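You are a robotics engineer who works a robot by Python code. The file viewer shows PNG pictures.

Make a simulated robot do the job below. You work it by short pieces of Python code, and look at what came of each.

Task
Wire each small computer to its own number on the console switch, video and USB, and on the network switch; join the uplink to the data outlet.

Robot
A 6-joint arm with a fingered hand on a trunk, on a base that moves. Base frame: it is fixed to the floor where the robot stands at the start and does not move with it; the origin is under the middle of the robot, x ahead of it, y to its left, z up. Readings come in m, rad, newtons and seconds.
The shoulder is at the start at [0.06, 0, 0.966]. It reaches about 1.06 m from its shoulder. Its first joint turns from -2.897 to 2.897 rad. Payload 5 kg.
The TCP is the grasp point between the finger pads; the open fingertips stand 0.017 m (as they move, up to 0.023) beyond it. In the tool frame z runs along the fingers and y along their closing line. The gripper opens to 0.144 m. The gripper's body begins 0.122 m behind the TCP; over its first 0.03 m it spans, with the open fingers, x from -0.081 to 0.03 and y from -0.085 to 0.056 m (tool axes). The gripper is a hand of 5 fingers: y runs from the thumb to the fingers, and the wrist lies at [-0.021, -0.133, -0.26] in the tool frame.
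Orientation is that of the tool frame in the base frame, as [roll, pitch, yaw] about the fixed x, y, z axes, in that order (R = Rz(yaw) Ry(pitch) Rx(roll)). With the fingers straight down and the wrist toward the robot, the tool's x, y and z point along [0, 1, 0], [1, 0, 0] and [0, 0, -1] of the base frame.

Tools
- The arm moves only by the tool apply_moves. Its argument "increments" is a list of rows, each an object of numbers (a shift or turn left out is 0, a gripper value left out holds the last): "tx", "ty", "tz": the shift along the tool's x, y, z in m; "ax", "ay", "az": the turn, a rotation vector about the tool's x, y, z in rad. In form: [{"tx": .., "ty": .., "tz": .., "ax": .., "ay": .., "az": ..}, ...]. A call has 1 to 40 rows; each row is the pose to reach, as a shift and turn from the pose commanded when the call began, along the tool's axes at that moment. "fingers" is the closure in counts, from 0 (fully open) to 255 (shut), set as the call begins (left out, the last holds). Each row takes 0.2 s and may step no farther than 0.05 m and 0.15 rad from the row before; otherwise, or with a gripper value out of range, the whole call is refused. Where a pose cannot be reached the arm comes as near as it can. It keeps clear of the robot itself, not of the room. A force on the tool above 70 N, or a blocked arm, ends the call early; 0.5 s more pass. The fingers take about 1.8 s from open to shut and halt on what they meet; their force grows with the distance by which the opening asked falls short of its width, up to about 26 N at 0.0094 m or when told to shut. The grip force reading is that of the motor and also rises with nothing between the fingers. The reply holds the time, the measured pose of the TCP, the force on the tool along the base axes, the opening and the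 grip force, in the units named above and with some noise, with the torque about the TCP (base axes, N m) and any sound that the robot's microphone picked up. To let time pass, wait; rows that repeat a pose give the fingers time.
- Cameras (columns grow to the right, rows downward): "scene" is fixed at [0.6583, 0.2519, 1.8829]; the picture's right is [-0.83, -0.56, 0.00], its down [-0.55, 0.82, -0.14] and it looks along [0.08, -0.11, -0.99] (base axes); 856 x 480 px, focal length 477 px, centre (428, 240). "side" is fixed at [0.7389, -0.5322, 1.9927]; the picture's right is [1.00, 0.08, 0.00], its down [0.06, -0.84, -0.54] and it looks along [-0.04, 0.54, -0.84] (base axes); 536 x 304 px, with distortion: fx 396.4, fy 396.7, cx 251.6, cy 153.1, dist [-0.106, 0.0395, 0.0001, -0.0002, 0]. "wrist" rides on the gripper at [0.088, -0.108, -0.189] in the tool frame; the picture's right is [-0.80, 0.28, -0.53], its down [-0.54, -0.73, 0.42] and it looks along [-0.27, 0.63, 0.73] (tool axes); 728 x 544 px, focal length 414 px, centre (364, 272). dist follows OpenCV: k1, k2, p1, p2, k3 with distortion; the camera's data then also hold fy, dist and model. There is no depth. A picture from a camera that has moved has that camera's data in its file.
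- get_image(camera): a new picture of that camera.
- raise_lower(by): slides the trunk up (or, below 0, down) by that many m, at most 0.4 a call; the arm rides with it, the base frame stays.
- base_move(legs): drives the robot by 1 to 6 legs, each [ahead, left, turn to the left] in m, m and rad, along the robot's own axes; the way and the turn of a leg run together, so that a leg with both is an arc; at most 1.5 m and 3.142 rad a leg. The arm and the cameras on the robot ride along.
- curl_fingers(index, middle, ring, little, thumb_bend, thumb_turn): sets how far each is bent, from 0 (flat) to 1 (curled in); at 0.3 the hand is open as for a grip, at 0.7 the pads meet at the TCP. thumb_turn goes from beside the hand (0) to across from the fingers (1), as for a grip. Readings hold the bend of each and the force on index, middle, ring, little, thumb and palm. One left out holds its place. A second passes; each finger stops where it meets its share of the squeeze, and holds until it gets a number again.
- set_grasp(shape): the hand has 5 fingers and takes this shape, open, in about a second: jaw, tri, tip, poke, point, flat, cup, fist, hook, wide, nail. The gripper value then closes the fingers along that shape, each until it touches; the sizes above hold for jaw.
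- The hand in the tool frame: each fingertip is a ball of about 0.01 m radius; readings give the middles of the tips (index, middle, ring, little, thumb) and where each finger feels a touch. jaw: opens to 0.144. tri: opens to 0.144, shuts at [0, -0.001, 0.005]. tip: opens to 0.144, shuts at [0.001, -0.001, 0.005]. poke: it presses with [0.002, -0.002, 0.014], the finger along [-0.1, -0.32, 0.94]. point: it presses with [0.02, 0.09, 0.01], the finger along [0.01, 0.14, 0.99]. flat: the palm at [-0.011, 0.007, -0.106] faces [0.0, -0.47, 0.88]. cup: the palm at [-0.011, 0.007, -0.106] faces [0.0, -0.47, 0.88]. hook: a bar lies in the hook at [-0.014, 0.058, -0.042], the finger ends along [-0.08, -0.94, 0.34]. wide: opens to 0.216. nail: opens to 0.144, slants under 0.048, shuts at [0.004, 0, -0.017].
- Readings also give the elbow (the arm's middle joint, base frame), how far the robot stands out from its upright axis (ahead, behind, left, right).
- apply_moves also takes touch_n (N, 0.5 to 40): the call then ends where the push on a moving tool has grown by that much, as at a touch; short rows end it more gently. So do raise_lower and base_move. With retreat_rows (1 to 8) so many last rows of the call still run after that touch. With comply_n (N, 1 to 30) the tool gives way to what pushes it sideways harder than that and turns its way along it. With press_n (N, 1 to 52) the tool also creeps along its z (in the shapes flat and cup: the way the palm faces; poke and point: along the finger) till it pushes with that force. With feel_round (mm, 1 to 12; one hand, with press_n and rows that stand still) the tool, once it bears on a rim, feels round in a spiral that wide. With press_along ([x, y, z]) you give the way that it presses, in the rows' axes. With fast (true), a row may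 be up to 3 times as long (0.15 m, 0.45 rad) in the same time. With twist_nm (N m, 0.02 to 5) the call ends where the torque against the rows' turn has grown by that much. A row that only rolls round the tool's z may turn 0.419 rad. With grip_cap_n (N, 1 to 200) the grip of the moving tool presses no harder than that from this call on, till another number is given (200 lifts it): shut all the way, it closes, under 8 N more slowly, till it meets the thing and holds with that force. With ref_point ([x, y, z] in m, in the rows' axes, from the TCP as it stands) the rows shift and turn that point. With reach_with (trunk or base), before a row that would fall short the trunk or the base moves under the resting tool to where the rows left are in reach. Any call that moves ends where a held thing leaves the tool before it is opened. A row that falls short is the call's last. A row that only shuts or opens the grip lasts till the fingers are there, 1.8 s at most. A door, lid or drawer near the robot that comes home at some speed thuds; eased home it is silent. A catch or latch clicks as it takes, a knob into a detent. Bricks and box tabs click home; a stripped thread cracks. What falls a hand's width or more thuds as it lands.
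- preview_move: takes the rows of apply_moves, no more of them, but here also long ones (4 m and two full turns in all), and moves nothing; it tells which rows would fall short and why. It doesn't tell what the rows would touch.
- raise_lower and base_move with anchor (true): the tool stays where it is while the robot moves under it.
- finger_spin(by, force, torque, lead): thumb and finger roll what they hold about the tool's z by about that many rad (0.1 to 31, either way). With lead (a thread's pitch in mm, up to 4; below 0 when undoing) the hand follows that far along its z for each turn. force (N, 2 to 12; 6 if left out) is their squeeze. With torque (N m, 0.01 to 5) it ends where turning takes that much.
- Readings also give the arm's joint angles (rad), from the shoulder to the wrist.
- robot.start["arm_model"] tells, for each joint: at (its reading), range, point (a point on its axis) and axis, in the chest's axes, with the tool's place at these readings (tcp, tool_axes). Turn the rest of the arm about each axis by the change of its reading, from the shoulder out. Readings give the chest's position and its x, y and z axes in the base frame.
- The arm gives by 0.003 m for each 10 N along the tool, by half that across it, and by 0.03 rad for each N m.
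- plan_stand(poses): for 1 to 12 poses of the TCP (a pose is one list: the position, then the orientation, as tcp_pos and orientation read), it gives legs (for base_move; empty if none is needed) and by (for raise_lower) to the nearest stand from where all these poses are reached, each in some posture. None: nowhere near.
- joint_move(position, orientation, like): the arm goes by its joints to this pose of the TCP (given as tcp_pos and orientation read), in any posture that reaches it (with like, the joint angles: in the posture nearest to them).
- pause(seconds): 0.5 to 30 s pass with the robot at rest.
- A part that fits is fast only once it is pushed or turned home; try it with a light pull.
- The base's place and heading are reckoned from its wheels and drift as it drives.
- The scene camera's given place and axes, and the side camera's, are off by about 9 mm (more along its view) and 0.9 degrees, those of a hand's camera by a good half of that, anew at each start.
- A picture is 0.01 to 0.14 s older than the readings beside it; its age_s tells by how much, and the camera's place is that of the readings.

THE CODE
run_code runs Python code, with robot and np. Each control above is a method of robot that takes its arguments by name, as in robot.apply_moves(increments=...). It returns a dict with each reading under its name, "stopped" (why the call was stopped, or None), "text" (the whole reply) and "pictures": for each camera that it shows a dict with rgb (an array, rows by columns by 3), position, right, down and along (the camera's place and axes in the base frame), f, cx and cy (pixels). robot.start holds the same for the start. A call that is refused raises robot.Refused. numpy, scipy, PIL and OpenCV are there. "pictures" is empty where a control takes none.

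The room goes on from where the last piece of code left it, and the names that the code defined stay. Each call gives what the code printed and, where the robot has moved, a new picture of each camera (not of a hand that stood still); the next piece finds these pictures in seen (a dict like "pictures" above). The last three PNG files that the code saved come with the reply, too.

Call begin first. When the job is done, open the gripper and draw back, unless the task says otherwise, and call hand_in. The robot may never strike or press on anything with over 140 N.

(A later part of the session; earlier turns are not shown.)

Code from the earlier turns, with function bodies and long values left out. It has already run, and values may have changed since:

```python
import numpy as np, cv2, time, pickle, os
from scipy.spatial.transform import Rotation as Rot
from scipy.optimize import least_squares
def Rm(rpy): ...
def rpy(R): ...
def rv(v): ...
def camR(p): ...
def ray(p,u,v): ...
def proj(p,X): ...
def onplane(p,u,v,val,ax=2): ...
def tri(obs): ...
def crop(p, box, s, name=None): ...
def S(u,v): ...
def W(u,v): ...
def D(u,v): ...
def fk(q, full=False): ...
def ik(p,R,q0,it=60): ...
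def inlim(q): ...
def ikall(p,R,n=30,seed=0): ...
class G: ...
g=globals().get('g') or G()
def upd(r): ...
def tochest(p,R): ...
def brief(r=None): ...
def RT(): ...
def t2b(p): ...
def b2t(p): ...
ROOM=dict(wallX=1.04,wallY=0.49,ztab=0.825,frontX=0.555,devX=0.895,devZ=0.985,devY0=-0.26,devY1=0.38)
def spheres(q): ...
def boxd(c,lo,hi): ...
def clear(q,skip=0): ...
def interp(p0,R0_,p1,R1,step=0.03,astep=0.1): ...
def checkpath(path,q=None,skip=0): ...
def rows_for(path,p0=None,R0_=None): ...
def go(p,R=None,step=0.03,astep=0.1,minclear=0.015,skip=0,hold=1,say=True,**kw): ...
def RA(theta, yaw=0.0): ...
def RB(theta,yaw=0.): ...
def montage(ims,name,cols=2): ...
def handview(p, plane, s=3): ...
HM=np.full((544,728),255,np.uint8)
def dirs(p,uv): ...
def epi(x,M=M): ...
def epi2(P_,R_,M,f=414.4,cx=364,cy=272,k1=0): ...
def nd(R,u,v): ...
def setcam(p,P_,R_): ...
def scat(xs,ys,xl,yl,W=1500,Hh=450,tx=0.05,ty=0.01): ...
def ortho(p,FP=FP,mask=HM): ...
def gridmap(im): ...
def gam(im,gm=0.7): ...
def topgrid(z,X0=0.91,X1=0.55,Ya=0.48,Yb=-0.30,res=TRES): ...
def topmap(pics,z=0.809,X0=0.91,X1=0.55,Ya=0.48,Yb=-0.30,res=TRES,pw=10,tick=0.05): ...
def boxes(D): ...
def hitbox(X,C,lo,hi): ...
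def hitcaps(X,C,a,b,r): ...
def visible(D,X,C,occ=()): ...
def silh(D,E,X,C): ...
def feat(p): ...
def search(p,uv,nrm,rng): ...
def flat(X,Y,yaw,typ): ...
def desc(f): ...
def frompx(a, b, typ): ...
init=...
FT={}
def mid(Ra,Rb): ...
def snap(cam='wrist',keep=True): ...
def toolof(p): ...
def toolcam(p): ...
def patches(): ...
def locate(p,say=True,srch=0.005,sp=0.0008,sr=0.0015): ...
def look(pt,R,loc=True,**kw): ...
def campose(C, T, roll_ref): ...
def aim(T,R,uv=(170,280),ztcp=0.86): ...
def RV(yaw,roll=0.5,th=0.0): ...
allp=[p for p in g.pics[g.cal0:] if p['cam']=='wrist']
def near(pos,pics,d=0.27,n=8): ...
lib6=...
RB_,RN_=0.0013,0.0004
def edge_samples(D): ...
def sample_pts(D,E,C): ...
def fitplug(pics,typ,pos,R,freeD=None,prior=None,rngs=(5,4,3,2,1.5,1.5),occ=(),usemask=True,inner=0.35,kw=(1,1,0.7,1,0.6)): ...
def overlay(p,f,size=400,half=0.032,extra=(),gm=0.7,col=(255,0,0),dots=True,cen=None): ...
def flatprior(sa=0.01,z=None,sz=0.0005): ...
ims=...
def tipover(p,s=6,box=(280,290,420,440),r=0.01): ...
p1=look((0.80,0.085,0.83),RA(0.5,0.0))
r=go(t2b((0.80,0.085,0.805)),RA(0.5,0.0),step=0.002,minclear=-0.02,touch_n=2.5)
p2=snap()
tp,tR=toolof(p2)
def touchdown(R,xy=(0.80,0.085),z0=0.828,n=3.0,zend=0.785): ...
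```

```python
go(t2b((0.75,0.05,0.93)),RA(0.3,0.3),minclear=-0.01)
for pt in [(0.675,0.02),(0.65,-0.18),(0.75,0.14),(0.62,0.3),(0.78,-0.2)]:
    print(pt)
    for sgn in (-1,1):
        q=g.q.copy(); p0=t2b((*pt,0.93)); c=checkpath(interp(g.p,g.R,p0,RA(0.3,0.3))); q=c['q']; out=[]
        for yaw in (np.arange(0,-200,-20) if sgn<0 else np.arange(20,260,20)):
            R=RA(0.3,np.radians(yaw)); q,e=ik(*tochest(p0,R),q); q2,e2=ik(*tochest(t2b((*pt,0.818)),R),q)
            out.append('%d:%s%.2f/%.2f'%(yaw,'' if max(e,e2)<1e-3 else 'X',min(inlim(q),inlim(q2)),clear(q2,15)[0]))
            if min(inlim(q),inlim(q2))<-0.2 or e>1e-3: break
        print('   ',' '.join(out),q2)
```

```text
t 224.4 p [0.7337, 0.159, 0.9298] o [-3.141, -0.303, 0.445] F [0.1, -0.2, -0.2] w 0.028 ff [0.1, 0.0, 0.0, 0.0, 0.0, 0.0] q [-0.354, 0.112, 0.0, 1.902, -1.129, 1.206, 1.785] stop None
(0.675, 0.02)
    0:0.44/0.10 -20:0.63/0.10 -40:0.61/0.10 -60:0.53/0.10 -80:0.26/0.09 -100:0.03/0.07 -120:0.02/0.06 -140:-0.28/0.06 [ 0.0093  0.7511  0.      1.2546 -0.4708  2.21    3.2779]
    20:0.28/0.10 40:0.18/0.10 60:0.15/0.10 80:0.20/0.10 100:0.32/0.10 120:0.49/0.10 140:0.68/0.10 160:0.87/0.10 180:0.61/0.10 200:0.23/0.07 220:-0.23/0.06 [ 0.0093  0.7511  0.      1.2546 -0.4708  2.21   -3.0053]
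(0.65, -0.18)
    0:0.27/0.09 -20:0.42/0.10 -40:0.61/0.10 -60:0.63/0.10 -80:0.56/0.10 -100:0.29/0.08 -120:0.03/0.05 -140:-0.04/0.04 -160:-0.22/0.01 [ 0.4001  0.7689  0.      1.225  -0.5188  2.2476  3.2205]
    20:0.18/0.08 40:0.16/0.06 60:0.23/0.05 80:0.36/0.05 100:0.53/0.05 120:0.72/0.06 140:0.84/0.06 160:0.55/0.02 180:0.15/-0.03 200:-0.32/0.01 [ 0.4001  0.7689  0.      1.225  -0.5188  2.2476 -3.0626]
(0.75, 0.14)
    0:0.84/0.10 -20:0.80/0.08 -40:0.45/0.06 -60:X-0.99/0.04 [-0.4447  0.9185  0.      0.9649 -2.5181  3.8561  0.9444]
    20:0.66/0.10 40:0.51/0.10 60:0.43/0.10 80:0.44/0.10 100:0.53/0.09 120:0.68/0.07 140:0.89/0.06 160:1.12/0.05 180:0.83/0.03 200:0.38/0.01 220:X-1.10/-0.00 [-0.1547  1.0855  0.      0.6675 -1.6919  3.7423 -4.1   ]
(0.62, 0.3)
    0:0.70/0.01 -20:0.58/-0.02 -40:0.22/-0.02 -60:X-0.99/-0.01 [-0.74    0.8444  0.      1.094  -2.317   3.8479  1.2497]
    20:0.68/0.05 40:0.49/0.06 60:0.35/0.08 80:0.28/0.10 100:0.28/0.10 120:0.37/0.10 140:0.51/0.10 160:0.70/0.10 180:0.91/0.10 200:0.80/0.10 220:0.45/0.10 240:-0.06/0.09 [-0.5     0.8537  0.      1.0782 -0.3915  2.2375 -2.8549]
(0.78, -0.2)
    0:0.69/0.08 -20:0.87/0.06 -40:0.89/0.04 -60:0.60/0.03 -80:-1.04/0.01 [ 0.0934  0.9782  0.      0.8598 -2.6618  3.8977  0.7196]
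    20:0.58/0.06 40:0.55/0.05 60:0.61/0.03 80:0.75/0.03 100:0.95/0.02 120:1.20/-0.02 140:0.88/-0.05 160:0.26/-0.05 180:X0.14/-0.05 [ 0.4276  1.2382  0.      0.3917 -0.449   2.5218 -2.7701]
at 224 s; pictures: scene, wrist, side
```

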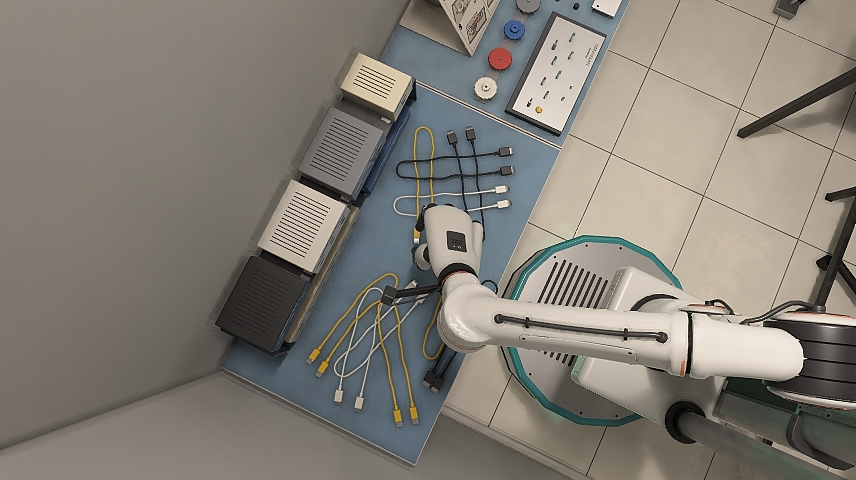

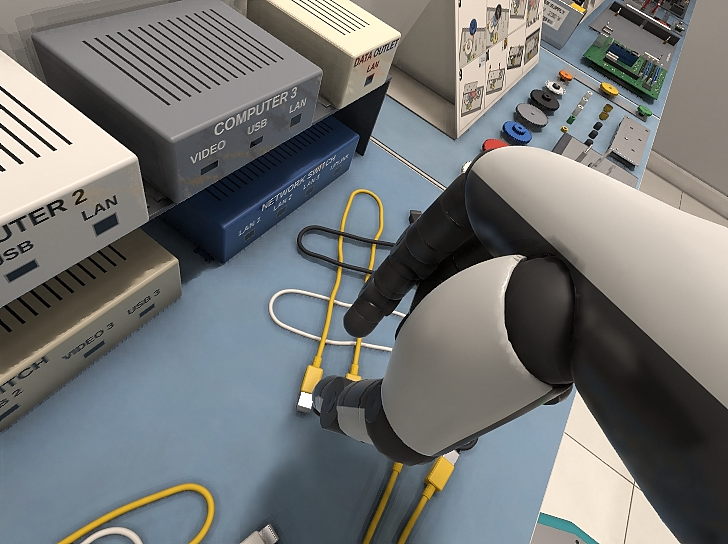

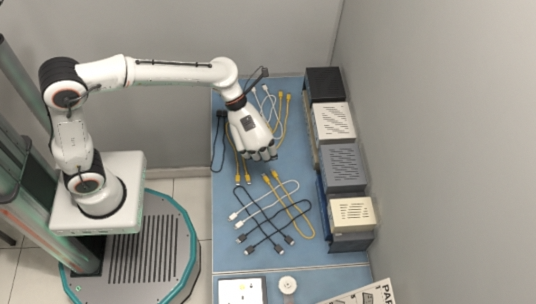

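```python
lib7 = r'''
PIN=np.array([0,0,0.005])
def counts(w): return int(round(255*(1-w/0.144)))
def fingers(w=None,c=None,rows=2,**kw):
    return upd(robot.apply_moves(increments=[{}]*rows,fingers=counts(w) if c is None else c,**kw))
def yawof(R):
    a=RT().T@R[:,0]; return np.arctan2(a[1],a[0])
def focc(p,tp,tR):
    i,t=p['tips'][0]+[0,0.001,0],p['tips'][4]; W=lambda v:tp+tR@np.asarray(v)
    return [(W(i),W(i+[0.003,0.014,-0.024]),0.0102),(W(t),W(t+[0.002,-0.014,-0.028]),0.0118),(W(t+[0.002,-0.014,-0.028]),W([0.008,-0.05,-0.075]),0.016),(W([0.008,-0.05,-0.075]),W([0.01,-0.04,-0.11]),0.022)]
def graspose(f,mode='A',th=0.3,s=0.015,side=0.,dyaw=0.):
    yaw=yawof(f['R'])+dyaw; R=(RA if mode=='A' else RB)(th,yaw); c=f['pos']+f['R']@np.array([-s,side,0]); c[2]=ROOM['ztab']+0.0125
    return c-R@PIN,R
def turn_to(p,R,via=None,**kw):
    # go to (p,R) turning about the vertical the way that the joints allow
    p=np.asarray(p,float); h0=np.arctan2(*(g.R[:,1][[1,0]])); h1=np.arctan2(*(R[:,1][[1,0]])); d=(h1-h0+np.pi)%(2*np.pi)-np.pi; errs=[]
    for dd in (d,d-np.sign(d)*2*np.pi):
        Rl=rv([0,0,-dd])@R; w=Rot.from_matrix(g.R.T@Rl).as_rotvec()
        n=int(max(1,np.ceil(np.linalg.norm(p-g.p)/kw.get('step',0.03)),np.ceil((abs(dd)+np.linalg.norm(w))/0.1)))
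        path=[(g.p+(p-g.p)*k/n,rv([0,0,dd*k/n])@g.R@rv(w*k/n)) for k in range(1,n+1)]
        c=checkpath(path,skip=kw.get('skip',0))
        if c['err']<0.002 and c['lim']>0.01 and c['jump']<0.6 and c['clear'][0]>=kw.get('minclear',0.015): break
        errs.append(c)
    else: raise RuntimeError('no path %s'%errs)
    extra={k:v for k,v in kw.items() if k not in ('step','skip','minclear','say')}
    while path:
        part=path[:36]; path=path[36:]
        r=upd(robot.apply_moves(increments=rows_for(part+([part[-1]] if not path else [])),**extra))
        if r['stopped']: break
    if kw.get('say',True) or r['stopped']: brief(r)
    return r
def still(loc=True,say=False):
    upd(robot.pause(seconds=0.5)); p=snap()
    if loc: locate(p,say=say)
    return p
def refit(p,f,z=True,rngs=(6,4,3,2,1.5),sa=0.02):
    tp,tR=toolof(p)
    return fitplug([p],f['typ'],f['pos'],f['R'],prior=flatprior(sa,(ROOM['ztab']+g.DIM[f['typ']][2]/2) if z is True else z,0.0003),occ=focc(p,tp,tR),usemask=HM2,rngs=rngs)
HM2=np.full((544,728),255,np.uint8)
cv2.fillPoly(HM2,[np.array([(380,380),(398,335),(372,275),(395,230),(460,168),(478,142),(545,140),(728,208),(728,544),(645,544),(570,412),(500,438),(410,468),(372,440)])],0)
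def moveby(p,tp,tR,**kw):
    # bring the tool, as picture p shows it, to (tp,tR): a relative move
    a,A=toolof(p); dR=A.T@tR; dp=A.T@(tp-a)
    return go(g.p+g.R@dp,g.R@dR,**kw)
'''
open('lib7.py','w').write(lib7); exec(lib7)
ROOM['ztab']=0.8007
f=dict(FT['Y2a']); f['D']=g.DIM['Y']
fingers(0.023)
tp,tR=graspose(f)
turn_to(tp+[0,0,0.07],tR); go(tp+[0,0,0.02],tR,minclear=0.005)
p=still(); f=refit(p,f); print(desc(f),p.get('loc'),g.r['width'])
montage([overlay(p,f,600,0.045),overlay(p,f,600,0.045,dots=False)],'a.png')
```

```text
t 229.4 p [0.6642, 0.1249, 0.8865] o [3.139, -0.305, -1.266] F [-0.7, 0.0, 0.0] w 0.0252 ff [0.1, 0.0, 0.0, 0.0, 0.0, 0.0] q [-0.251, 0.604, 0.0, 1.318, -1.134, 2.436, 2.398] stop None
t 230.4 p [0.6637, 0.1255, 0.8386] o [-3.139, -0.297, -1.276] F [-0.6, -0.2, -0.5] w 0.0255 ff [0.1, 0.0, 0.0, 0.1, 0.0, 0.1] q [-0.248, 0.648, 0.0, 1.368, -0.997, 2.26, 2.539] stop None
Y pos [0.6755 0.0105 0.8059] yaw/pitch/roll [-81.5  -0.   -0.1] n 1 rms 0.16 sd [0.13 0.12 0.18] None 0.0255
at 231 s; pictures: scene, wrist, side, a.png
```

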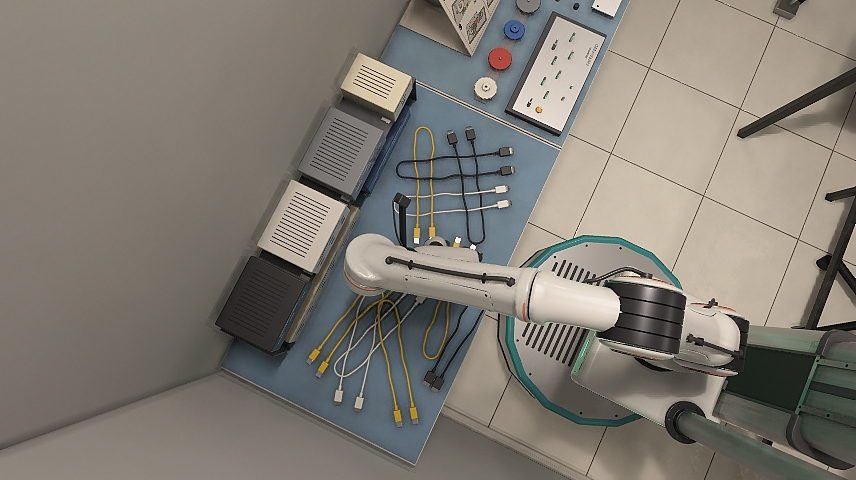

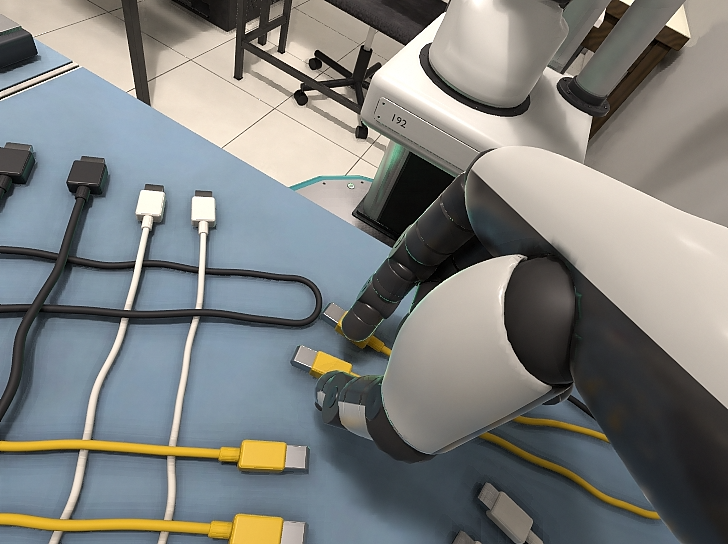

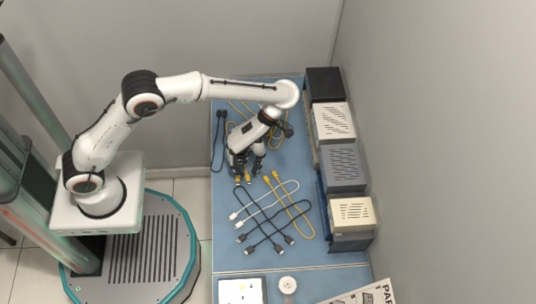

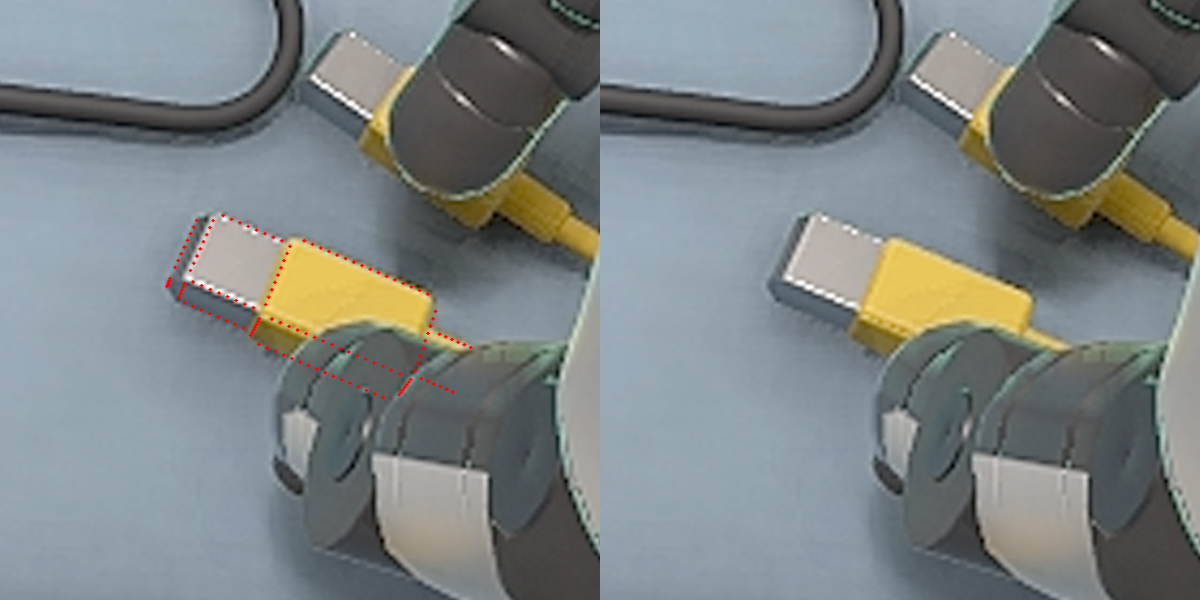

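```python
tp,tR=graspose(f,side=0.002)
moveby(p,tp+[0,0,0.006],tR,minclear=-0.02,step=0.005)
r=go(g.p-[0,0,0.012],step=0.001,minclear=-0.05,touch_n=3.5,hold=0)
pa=still(False)
r=fingers(c=255,rows=3); print(r['text'])
pb=still(False)
r=go(g.p+[0,0,0.02],step=0.005,minclear=-0.05)
pc=still(False); print(g.r['text'])
montage([overlay(q,f,600,0.04,dots=False,cen=toolof(q)[0]) for q in (pa,pb,pc)],'a.png',3)
```

```text
t 231.8 p [0.6646, 0.1244, 0.8247] o [3.14, -0.297, -1.274] F [1.1, 0.1, -0.3] w 0.0255 ff [0.0, 0.0, 0.0, 0.0, 0.0, 0.1] q [-0.246, 0.667, 0.0, 1.375, -0.974, 2.224, 2.567] stop None
t 234.6 p [0.6645, 0.1245, 0.8187] o [-3.141, -0.297, -1.274] F [-0.9, 0.4, 2.6] w 0.0229 ff [0.1, 0.0, 0.1, 0.0, 2.0, 0.0] q [-0.246, 0.672, 0.0, 1.382, -0.958, 2.199, 2.585] stop stopped in row 11: the force on the tool changed by as much as was asked; the commanded pose now lies on the row's line, as far along as the tool got
time: 237.0
tcp_pos: [0.6632, 0.1236, 0.8186]
orientation: [-3.141, -0.297, -1.274]
force: [-0.2, -0.6, 3.2]
mean force: [0.32, -0.06, 2.21]
torque: [0.03, -0.01, 0.02]
width: 0.0094
finger_force: 26.2
shape: tip
bend: [0.68, 0.99, 1.0, 1.0, 0.68, 1.0]
finger forces: [19.0, 0.0, 0.1, 0.0, 18.1, 0.0]
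fingertips: [[0.0021, 0.0124, 0.0048], [-0.012, -0.0044, -0.0805], [-0.0346, -0.01, -0.0898], [-0.0522, -0.0093, -0.0983], [0.0003, -0.0134, 0.0042]]
touch: [[0.0009, 0.0071, 0.007], -, -, -, [-0.0004, -0.0071, 0.0072]]
joint angles: [-0.244, 0.674, 0.0, 1.381, -0.96, 2.203, 2.581]
elbow: [0.4104, 0.1094, 1.217]
joints allow a turn about the tool's z of: [0.349, -3.142]
trunk travel left (down, up): [-0.375, 0.215]
robot x, y, heading: [0.1159, 0.0077, 0.143]
stands out: [0.737, 0.319, 0.319, 0.319]
chest position: [0.1188, 0.0081, 0.966]
chest axes: [[0.9901, 0.14, -0.0012], [-0.14, 0.9901, -0.0008], [0.0011, 0.0009, 1.0]]
t 239.1 p [0.666, 0.1235, 0.838] o [-3.139, -0.297, -1.273] F [0.0, 0.1, -0.5] w 0.0083 ff [8.3, 0.0, 0.0, 0.1, 6.7, 0.0] q [-0.244, 0.651, 0.0, 1.365, -1.0, 2.262, 2.536] stop None
time: 239.6
tcp_pos: [0.6659, 0.1235, 0.8376]
orientation: [-3.141, -0.297, -1.275]
force: [0.0, 0.4, 0.1]
mean force: [-0.33, 0.16, -0.31]
torque: [0.01, 0.01, -0.02]
width: 0.0082
finger_force: 11.6
shape: tip
bend: [0.71, 1.0, 1.0, 1.0, 0.68, 1.0]
finger forces: [8.4, 0.0, 0.0, 0.0, 6.8, 0.0]
fingertips: [[0.0023, 0.008, 0.0039], [-0.0119, -0.003, -0.0831], [-0.0362, -0.0062, -0.0928], [-0.0528, -0.008, -0.1002], [-0.0029, -0.0073, 0.0004]]
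touch: [[-0.0038, 0.0079, 0.0128], -, -, -, [-0.0033, 0.0001, 0.007]]
joint angles: [-0.244, 0.653, 0.0, 1.365, -1.0, 2.262, 2.536]
elbow: [0.4034, 0.1103, 1.2264]
trunk travel left (down, up): [-0.375, 0.215]
robot x, y, heading: [0.1159, 0.0077, 0.143]
stands out: [0.737, 0.319, 0.319, 0.319]
chest position: [0.1182, 0.0099, 0.9657]
chest axes: [[0.9901, 0.14, -0.0013], [-0.14, 0.9901, -0.0008], [0.0012, 0.001, 1.0]]
at 240 s; pictures: scene, wrist, side, a.png
```

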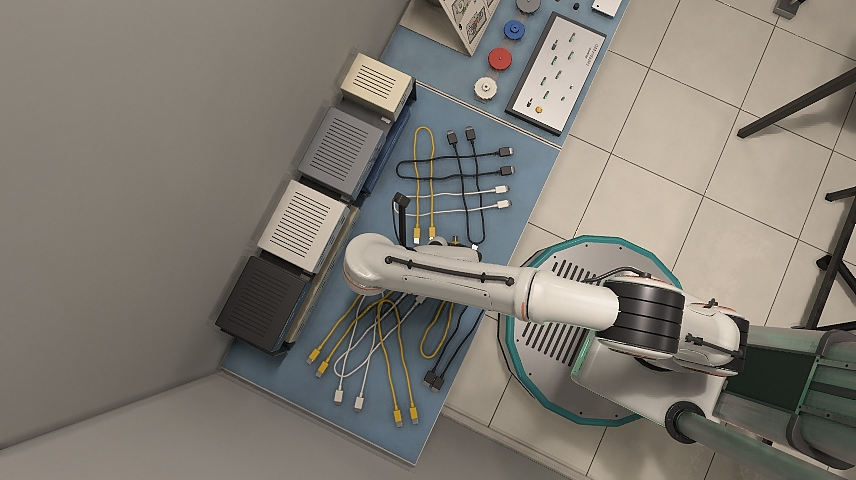

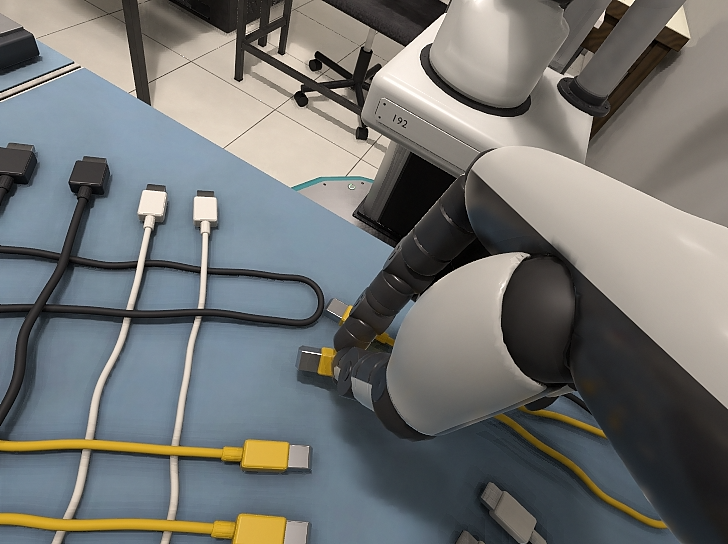

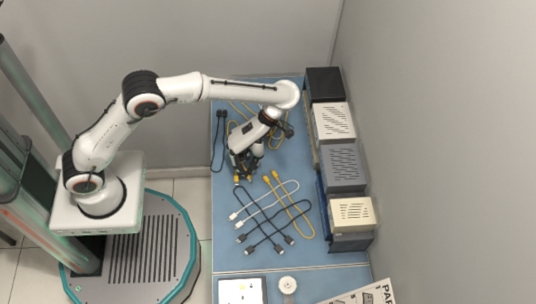

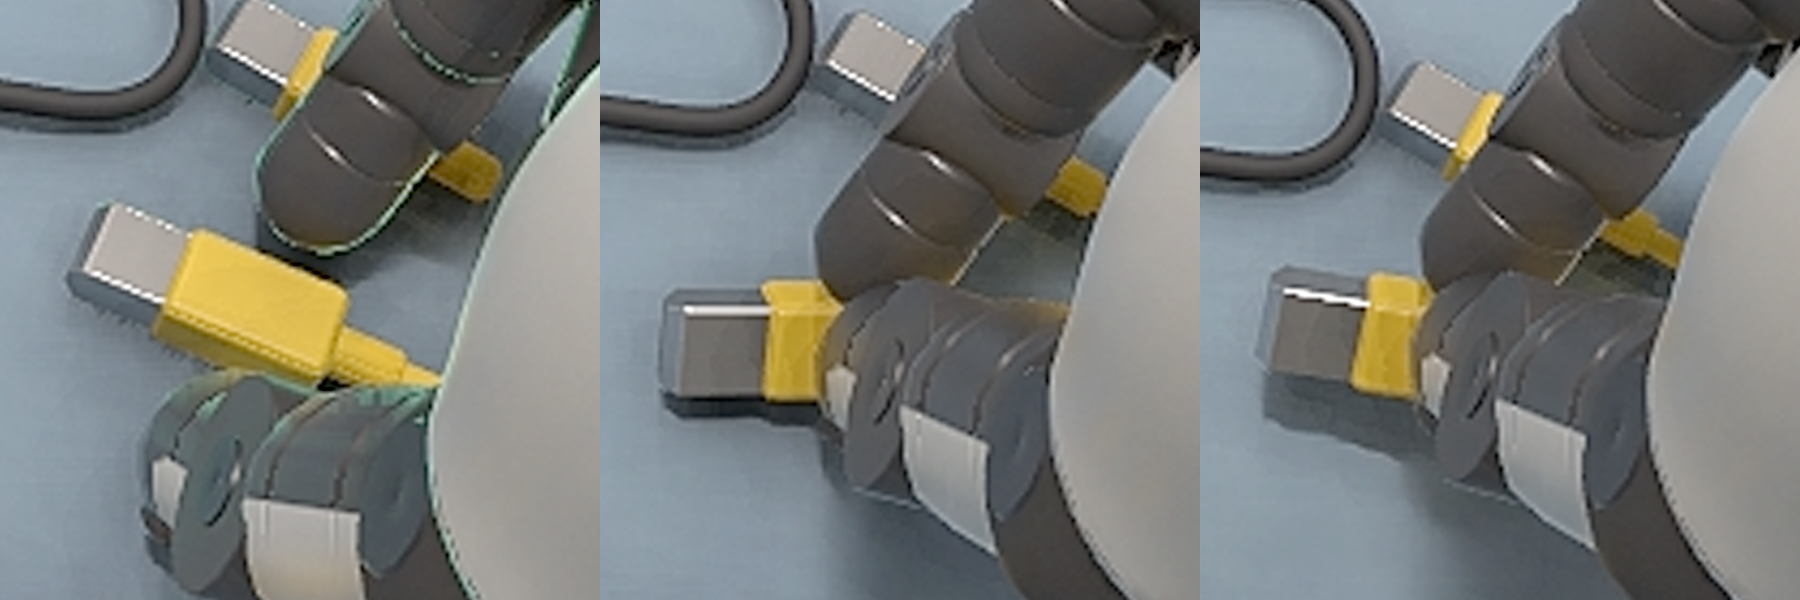

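```python
r=go(g.p-[0,0,0.02],step=0.002,minclear=-0.05,touch_n=2.5,hold=0)
fingers(0.016); fingers(0.024)
pa=still(False)
go(g.p+[0,0,0.02],step=0.005,minclear=-0.05)
p=still(False); f2=refit(p,f); print(desc(f2))
montage([overlay(pa,f2,600,0.04,dots=False),overlay(p,f2,600,0.04)],'a.png')
```

```text
t 242.0 p [0.6642, 0.1244, 0.8245] o [-3.139, -0.297, -1.275] F [0.4, 0.0, 1.0] w 0.0065 ff [11.5, 0.0, 0.0, 0.0, 9.4, 0.0] q [-0.246, 0.665, 0.0, 1.375, -0.972, 2.222, 2.567] stop stopped in row 9: the force on the tool changed by as much as was asked; the commanded pose now lies on the row's line, as far along as the tool got
t 246.1 p [0.6644, 0.125, 0.8451] o [-3.139, -0.294, -1.276] F [0.1, -0.2, -0.2] w 0.0223 ff [0.0, 0.0, 0.0, 0.0, 0.0, 0.0] q [-0.246, 0.642, 0.0, 1.361, -1.012, 2.283, 2.522] stop None
Y pos [0.677  0.0139 0.8059] yaw/pitch/roll [-74.3   0.   -0. ] n 1 rms 0.12 sd [0.13 0.12 0.18]
at 247 s; pictures: scene, wrist, side, a.png
```

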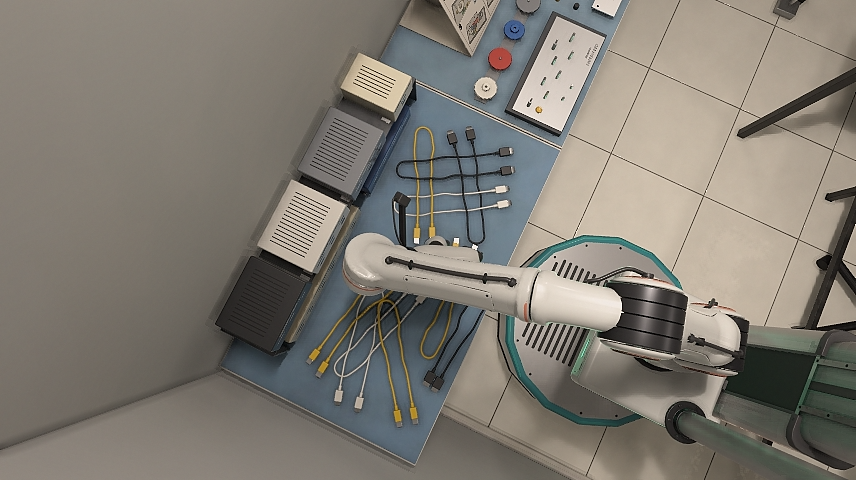

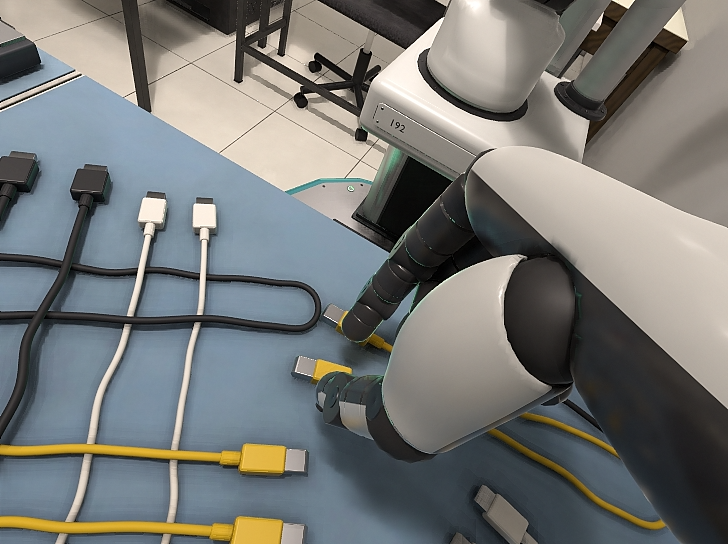

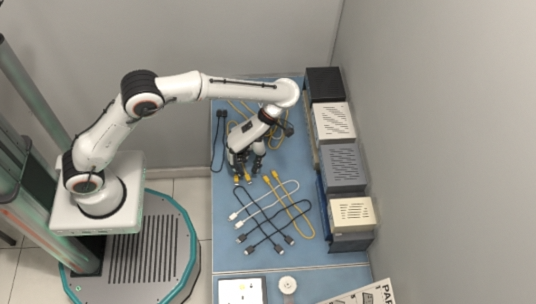

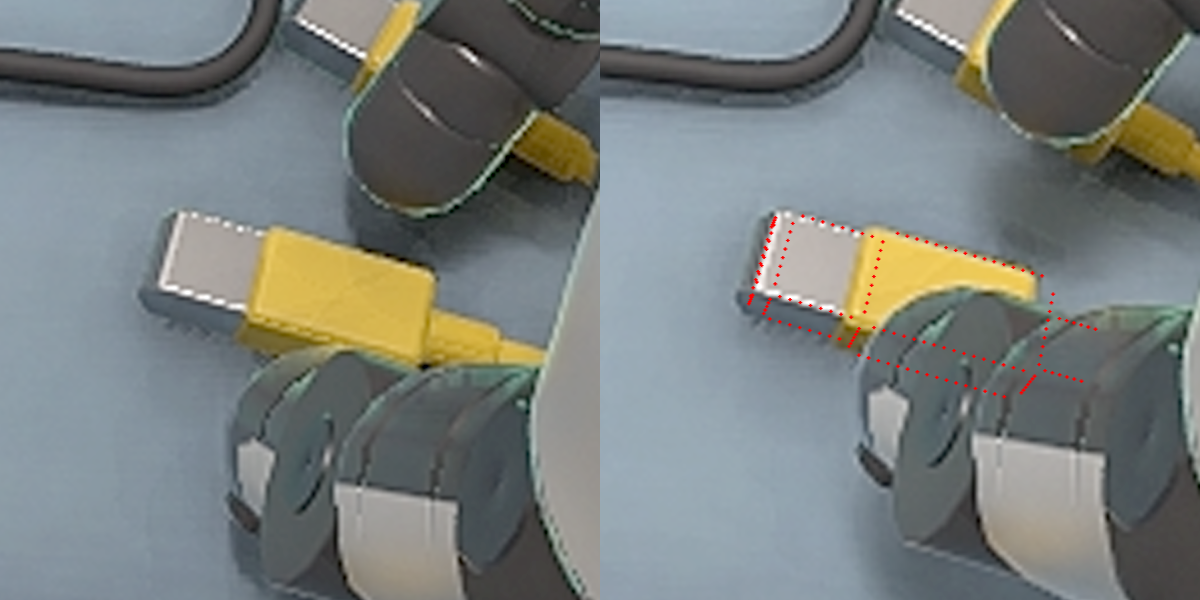

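```python
def refit(p,f,z=True,sa=0.02,spread=0.003,dy=0.08,n=8):
    tp,tR=toolof(p); pr=flatprior(sa,(ROOM['ztab']+g.DIM[f['typ']][2]/2) if z is True else z,0.0003); occ=focc(p,tp,tR); best=None; rs=np.random.RandomState(1)
    for k in range(n):
        d=np.zeros(3) if k==0 else np.r_[spread*np.cos(k*6.283/(n-1)),spread*np.sin(k*6.283/(n-1))*0.7,0]; a=0 if k==0 else rs.uniform(-dy,dy)
        r=fitplug([p],f['typ'],f['pos']+f['R']@d,rv([0,0,a])@f['R'],prior=pr,occ=occ,usemask=HM2,rngs=(5,3,2,1.5))
        if best is None or r['score']>best['score']: best=r
    return best
t0=time.time(); f=refit(p,f2); print(desc(f),f['score'],time.time()-t0)
tp,tR=graspose(f,th=0.2)
moveby(p,tp+[0,0,0.006],tR,minclear=-0.02,step=0.005)
r=go(g.p-[0,0,0.012],step=0.001,minclear=-0.05,touch_n=3.0,hold=0)
ps=[still(False)]
for c in (222,230,236,245):
    r=fingers(c=c,rows=3,grip_cap_n=6); print(c,r['width'],r['finger_force'],r['finger forces'],r['fingertips'][0],r['fingertips'][4],r.get('touch'),r.get('mean force')); ps.append(snap())
r=go(g.p+[0,0,0.015],step=0.004,minclear=-0.05); ps.append(still(False)); r=g.r;print(r['width'],r['finger_force'],r['finger forces'],r['fingertips'][0],r['fingertips'][4],r.get('touch'),r.get('mean force'))
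montage([overlay(q,f,500,0.035,dots=False,cen=toolof(q)[0]+toolof(q)[1]@[0.008,0,0.008]) for q in ps],'a.png',3)
```

```text
Y pos [0.677  0.0139 0.806 ] yaw/pitch/roll [-74.3   0.   -0. ] n 1 rms 0.11 sd [0.13 0.12 0.18] 39.12905115859965 0.7199163436889648
t 248.2 p [0.6625, 0.1275, 0.8245] o [3.137, -0.198, -1.148] F [0.5, 0.9, 0.2] w 0.0223 ff [0.0, 0.0, 0.0, 0.0, 0.1, 0.0] q [-0.239, 0.627, 0.0, 1.421, -0.944, 2.168, 2.44] stop None
t 250.7 p [0.6623, 0.1281, 0.8182] o [3.137, -0.2, -1.15] F [-1.0, 0.5, -0.2] w 0.0226 ff [0.1, 0.0, 0.1, 0.0, 0.1, 0.0] q [-0.241, 0.637, 0.0, 1.422, -0.932, 2.15, 2.454] stop stopped in row 10: the force on the tool changed by as much as was asked; the commanded pose now lies on the row's line, as far along as the tool got
222 0.0174 0.1 [0.1, 0.0, 0.0, 0.0, 0.4, 0.0] [0.0005, 0.0181, 0.0059] [-0.0003, -0.0208, 0.0035] [None, None, None, None, [-0.0083, -0.0226, 0.0172]] [-0.49, 0.07, 0.04]
230 0.0139 2.8 [2.2, 0.0, 0.0, 0.1, 1.9, 0.1] [0.0009, 0.0151, 0.0049] [0.0, -0.0162, 0.0044] [[0.0008, 0.0066, 0.007], None, None, None, [-0.0007, -0.0071, 0.0066]] [0.13, 0.2, 0.0]
236 0.0108 4.6 [3.9, 0.1, 0.0, 0.0, 4.3, 0.0] [0.0018, 0.0151, 0.0045] [0.0005, -0.0159, 0.0044] [[0.0008, 0.0075, 0.0081], None, None, None, [-0.0005, -0.0066, 0.0089]] [0.01, -0.13, 0.68]
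245 0.0108 6.1 [5.1, 0.0, 0.0, 0.0, 5.1, 0.0] [0.0018, 0.0151, 0.0045] [0.0005, -0.0159, 0.0044] [[0.0005, 0.0068, 0.0076], None, None, None, [0.0003, -0.0075, 0.0075]] [0.18, 0.41, 1.93]
t 256.2 p [0.6649, 0.1266, 0.8336] o [3.137, -0.198, -1.148] F [-0.2, -0.4, -0.1] w 0.0106 ff [4.3, 0.0, 0.0, 0.0, 4.3, 0.1] q [-0.237, 0.62, 0.0, 1.408, -0.962, 2.196, 2.417] stop None
0.0106 5.9 [4.5, 0.0, 0.1, 0.0, 4.2, 0.0] [0.0018, 0.0151, 0.0045] [0.0005, -0.0159, 0.0044] [[0.0016, 0.0071, 0.0085], None, None, None, [-0.0005, -0.0068, 0.0078]] [0.05, -0.19, -0.39]
at 257 s; pictures: scene, wrist, side, a.png
```

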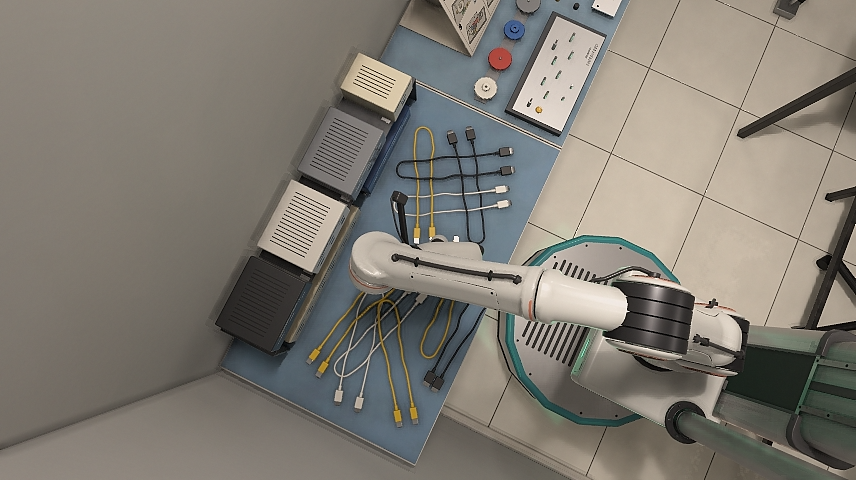

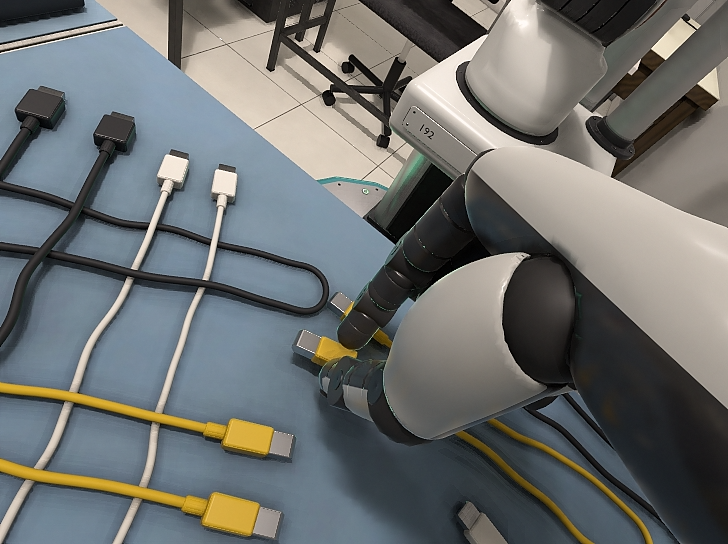

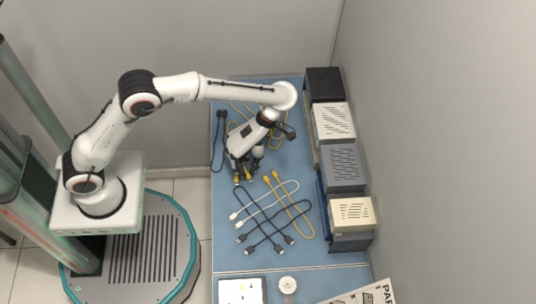

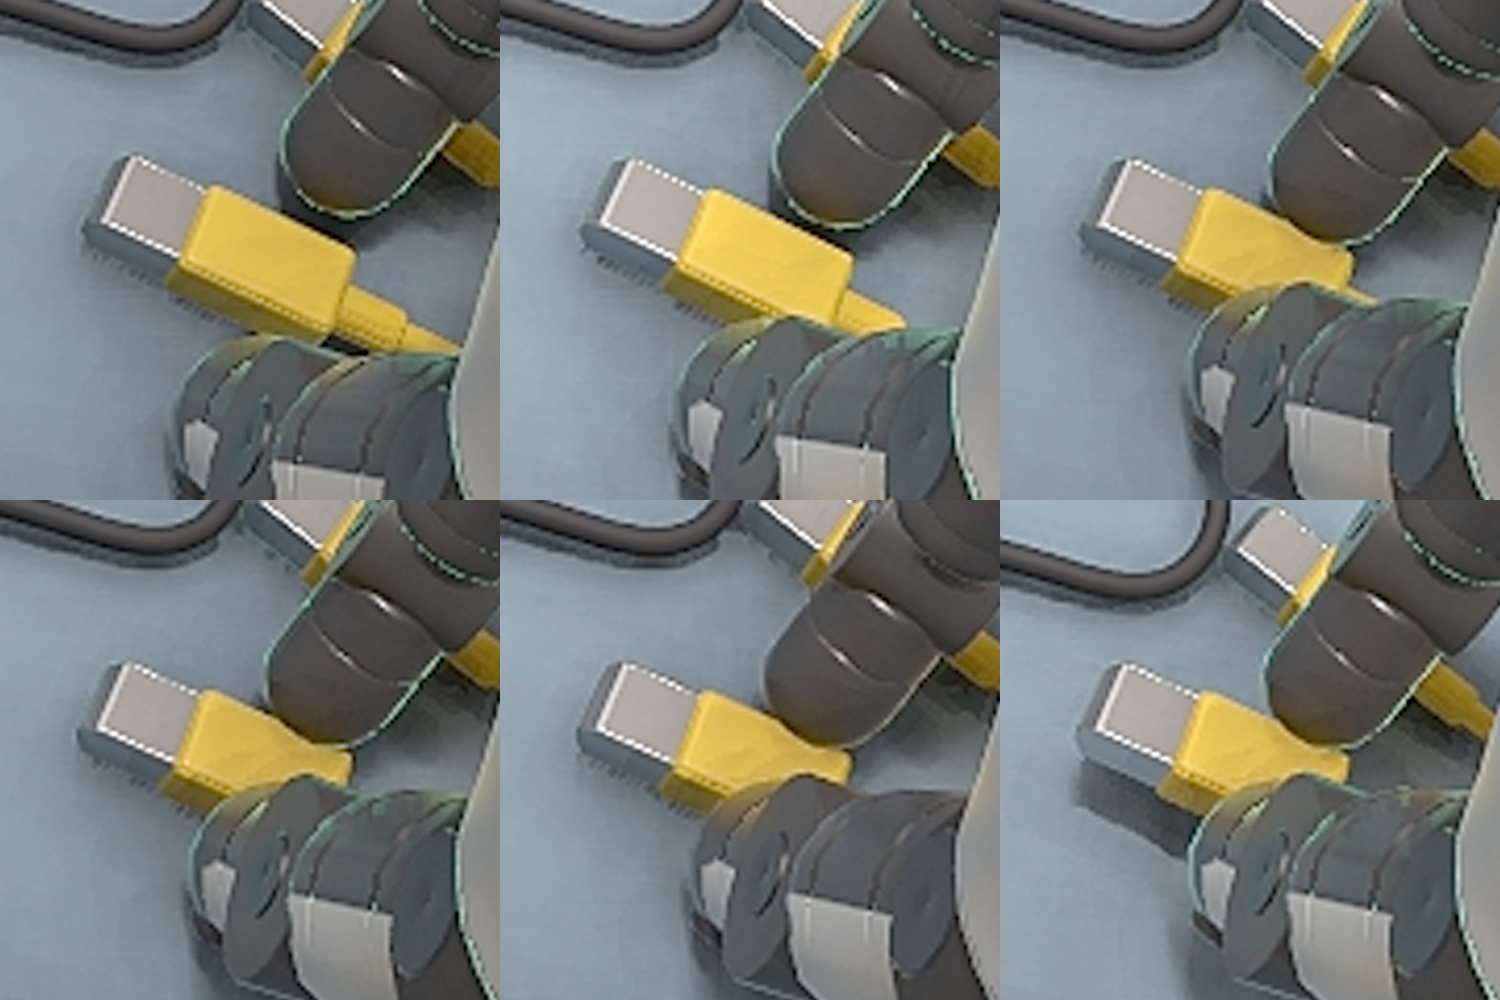

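```python
lib8 = r'''
def bodyprob(p,typ):
    key='bp'+typ
    if key not in p:
        lab=cv2.cvtColor(p['rgb'].astype(np.float32)/255,cv2.COLOR_RGB2Lab); L,a,b=lab[...,0],lab[...,1],lab[...,2]
        sg=lambda x:1/(1+np.exp(-np.clip(x,-30,30)))
        if typ=='Y': m=sg((b-22)/4)
        elif typ=='W': m=sg((b-0.5)/1.2)*sg((22-b)/3)*sg((L-38)/4)
        else: m=sg((27-L)/3)*sg((b+4)/1.5)
        p[key]=m.astype(np.float32)
    return p[key]
def region(p,f,occ=(),mask=None):
    # agreement of the body's outline with the colour of its kind
    D=f['D']; c=f['pos']+f['R']@np.array([-0.006,0,0]); uv=proj(p,c); hw=int(0.03*p['f']/np.linalg.norm(c-p['position']))
    us,vs=np.meshgrid(np.arange(max(0,int(uv[0])-hw),min(728,int(uv[0])+hw)),np.arange(max(0,int(uv[1])-hw),min(544,int(uv[1])+hw))); us=us.ravel(); vs=vs.ravel()
    d=np.c_[(us-p['cx'])/p['f'],(vs-p['cy'])/p['f'],np.ones(len(us))]@camR(p).T; dl=d@f['R']; C=f['R'].T@(p['position']-f['pos'])
    def tin(lo,hi):
        t0=(lo-C)/dl; t1=(hi-C)/dl; a=np.minimum(t0,t1).max(1); b=np.maximum(t0,t1).min(1); return np.where(b>a,a,np.inf)
    B=boxes(D); tb=tin(B[0][0]+0.0003,B[0][1]-0.0003); tn=tin(*B[1]); m=np.isfinite(tb)&(tb<tn); X=p['position']+d[m]*tb[m,None]; ok=np.ones(m.sum(),bool)
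    for a,b,r in occ: ok&=~hitcaps(X,p['position'],a,b,r)
    if mask is not None: ok&=mask[vs[m],us[m]]>0
    pr=bodyprob(p,f['typ'])[vs[m],us[m]][ok]
    return float((pr-0.5).sum()/(p['f']/np.linalg.norm(c-p['position'])*0.001)**2)
def refit(p,f,z=True,sa=0.02,spread=0.003,dy=0.08,n=9,say=False):
    tp,tR=toolof(p); pr=flatprior(sa,(ROOM['ztab']+g.DIM[f['typ']][2]/2) if z is True else z,0.0003); occ=focc(p,tp,tR); best=None; rs=np.random.RandomState(1)
    for k in range(n):
        d=np.zeros(3) if k==0 else np.r_[spread*np.cos(k*6.283/(n-1)),spread*np.sin(k*6.283/(n-1))*0.7,0]; a=0 if k==0 else rs.uniform(-dy,dy)
        r=fitplug([p],f['typ'],f['pos']+f['R']@d,rv([0,0,a])@f['R'],prior=pr,occ=occ,usemask=HM2,rngs=(4,3,2,1.5))
        r['reg']=region(p,r,occ,HM2); r['tot']=r['score']+0.4*r['reg']
        if say: print('  ',desc(r),round(r['score'],1),round(r['reg'],1))
        if best is None or r['tot']>best['tot']: best=r
    return best
'''
open('lib8.py','w').write(lib8); exec(lib8)
f3=refit(p,f,say=True)
f4=refit(ps[0],f3,say=True)
montage([overlay(p,f3,600,0.03),overlay(ps[0],f4,600,0.03)],'a.png')
```

```text
Y pos [0.677 0.014 0.806] yaw/pitch/roll [-74.2   0.   -0. ] n 1 rms 0.10 sd [0.13 0.12 0.18] 39.1 59.5
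   Y pos [0.677  0.0139 0.806 ] yaw/pitch/roll [-74.2   0.   -0. ] n 1 rms 0.11 sd [0.13 0.12 0.18] 39.1 59.5
   Y pos [0.677 0.014 0.806] yaw/pitch/roll [-74.2   0.   -0. ] n 1 rms 0.11 sd [0.13 0.12 0.18] 39.1 59.5
   Y pos [0.677  0.0139 0.806 ] yaw/pitch/roll [-74.3   0.   -0. ] n 1 rms 0.11 sd [0.13 0.12 0.18] 39.1 59.5
   Y pos [0.677  0.014  0.8059] yaw/pitch/roll [-74.2   0.   -0. ] n 1 rms 0.11 sd [0.13 0.12 0.18] 39.1 59.5
   Y pos [0.677  0.014  0.8059] yaw/pitch/roll [-74.2   0.   -0. ] n 1 rms 0.11 sd [0.13 0.12 0.18] 39.1 59.5
   Y pos [0.677  0.0139 0.8059] yaw/pitch/roll [-74.2   0.   -0. ] n 1 rms 0.11 sd [0.13 0.12 0.18] 39.1 59.5
   Y pos [0.677  0.0139 0.8059] yaw/pitch/roll [-74.2   0.   -0. ] n 1 rms 0.11 sd [0.13 0.12 0.18] 39.1 59.5
   Y pos [0.677  0.0139 0.806 ] yaw/pitch/roll [-74.2   0.   -0. ] n 1 rms 0.11 sd [0.13 0.12 0.18] 39.1 59.5
   Y pos [0.6765 0.0143 0.8059] yaw/pitch/roll [-74.    0.   -0.2] n 1 rms 0.13 sd [0.13 0.11 0.18] 46.2 145.8
   Y pos [0.6771 0.0124 0.8059] yaw/pitch/roll [-74.1   0.1  -0.2] n 1 rms 0.18 sd [0.14 0.14 0.18] 48.6 162.3
   Y pos [0.6765 0.0143 0.8059] yaw/pitch/roll [-74.    0.   -0.2] n 1 rms 0.13 sd [0.13 0.11 0.18] 46.2 145.8
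   Y pos [0.6765 0.0143 0.8059] yaw/pitch/roll [-74.1   0.   -0.2] n 1 rms 0.13 sd [0.13 0.11 0.18] 46.2 145.8
   Y pos [0.6765 0.0143 0.8059] yaw/pitch/roll [-74.1   0.   -0.2] n 1 rms 0.13 sd [0.13 0.11 0.18] 46.2 145.8
   Y pos [0.6765 0.0143 0.8059] yaw/pitch/roll [-74.1   0.   -0.2] n 1 rms 0.13 sd [0.13 0.11 0.18] 46.2 145.8
   Y pos [0.6765 0.0143 0.8059] yaw/pitch/roll [-74.1   0.   -0.2] n 1 rms 0.13 sd [0.13 0.11 0.18] 46.2 145.8
   Y pos [0.6771 0.0124 0.8059] yaw/pitch/roll [-74.1   0.1  -0.2] n 1 rms 0.18 sd [0.14 0.14 0.18] 49.1 162.2
   Y pos [0.6771 0.0124 0.8059] yaw/pitch/roll [-74.1   0.1  -0.2] n 1 rms 0.18 sd [0.14 0.14 0.18] 48.7 162.2
at 257 s; pictures: a.png
```

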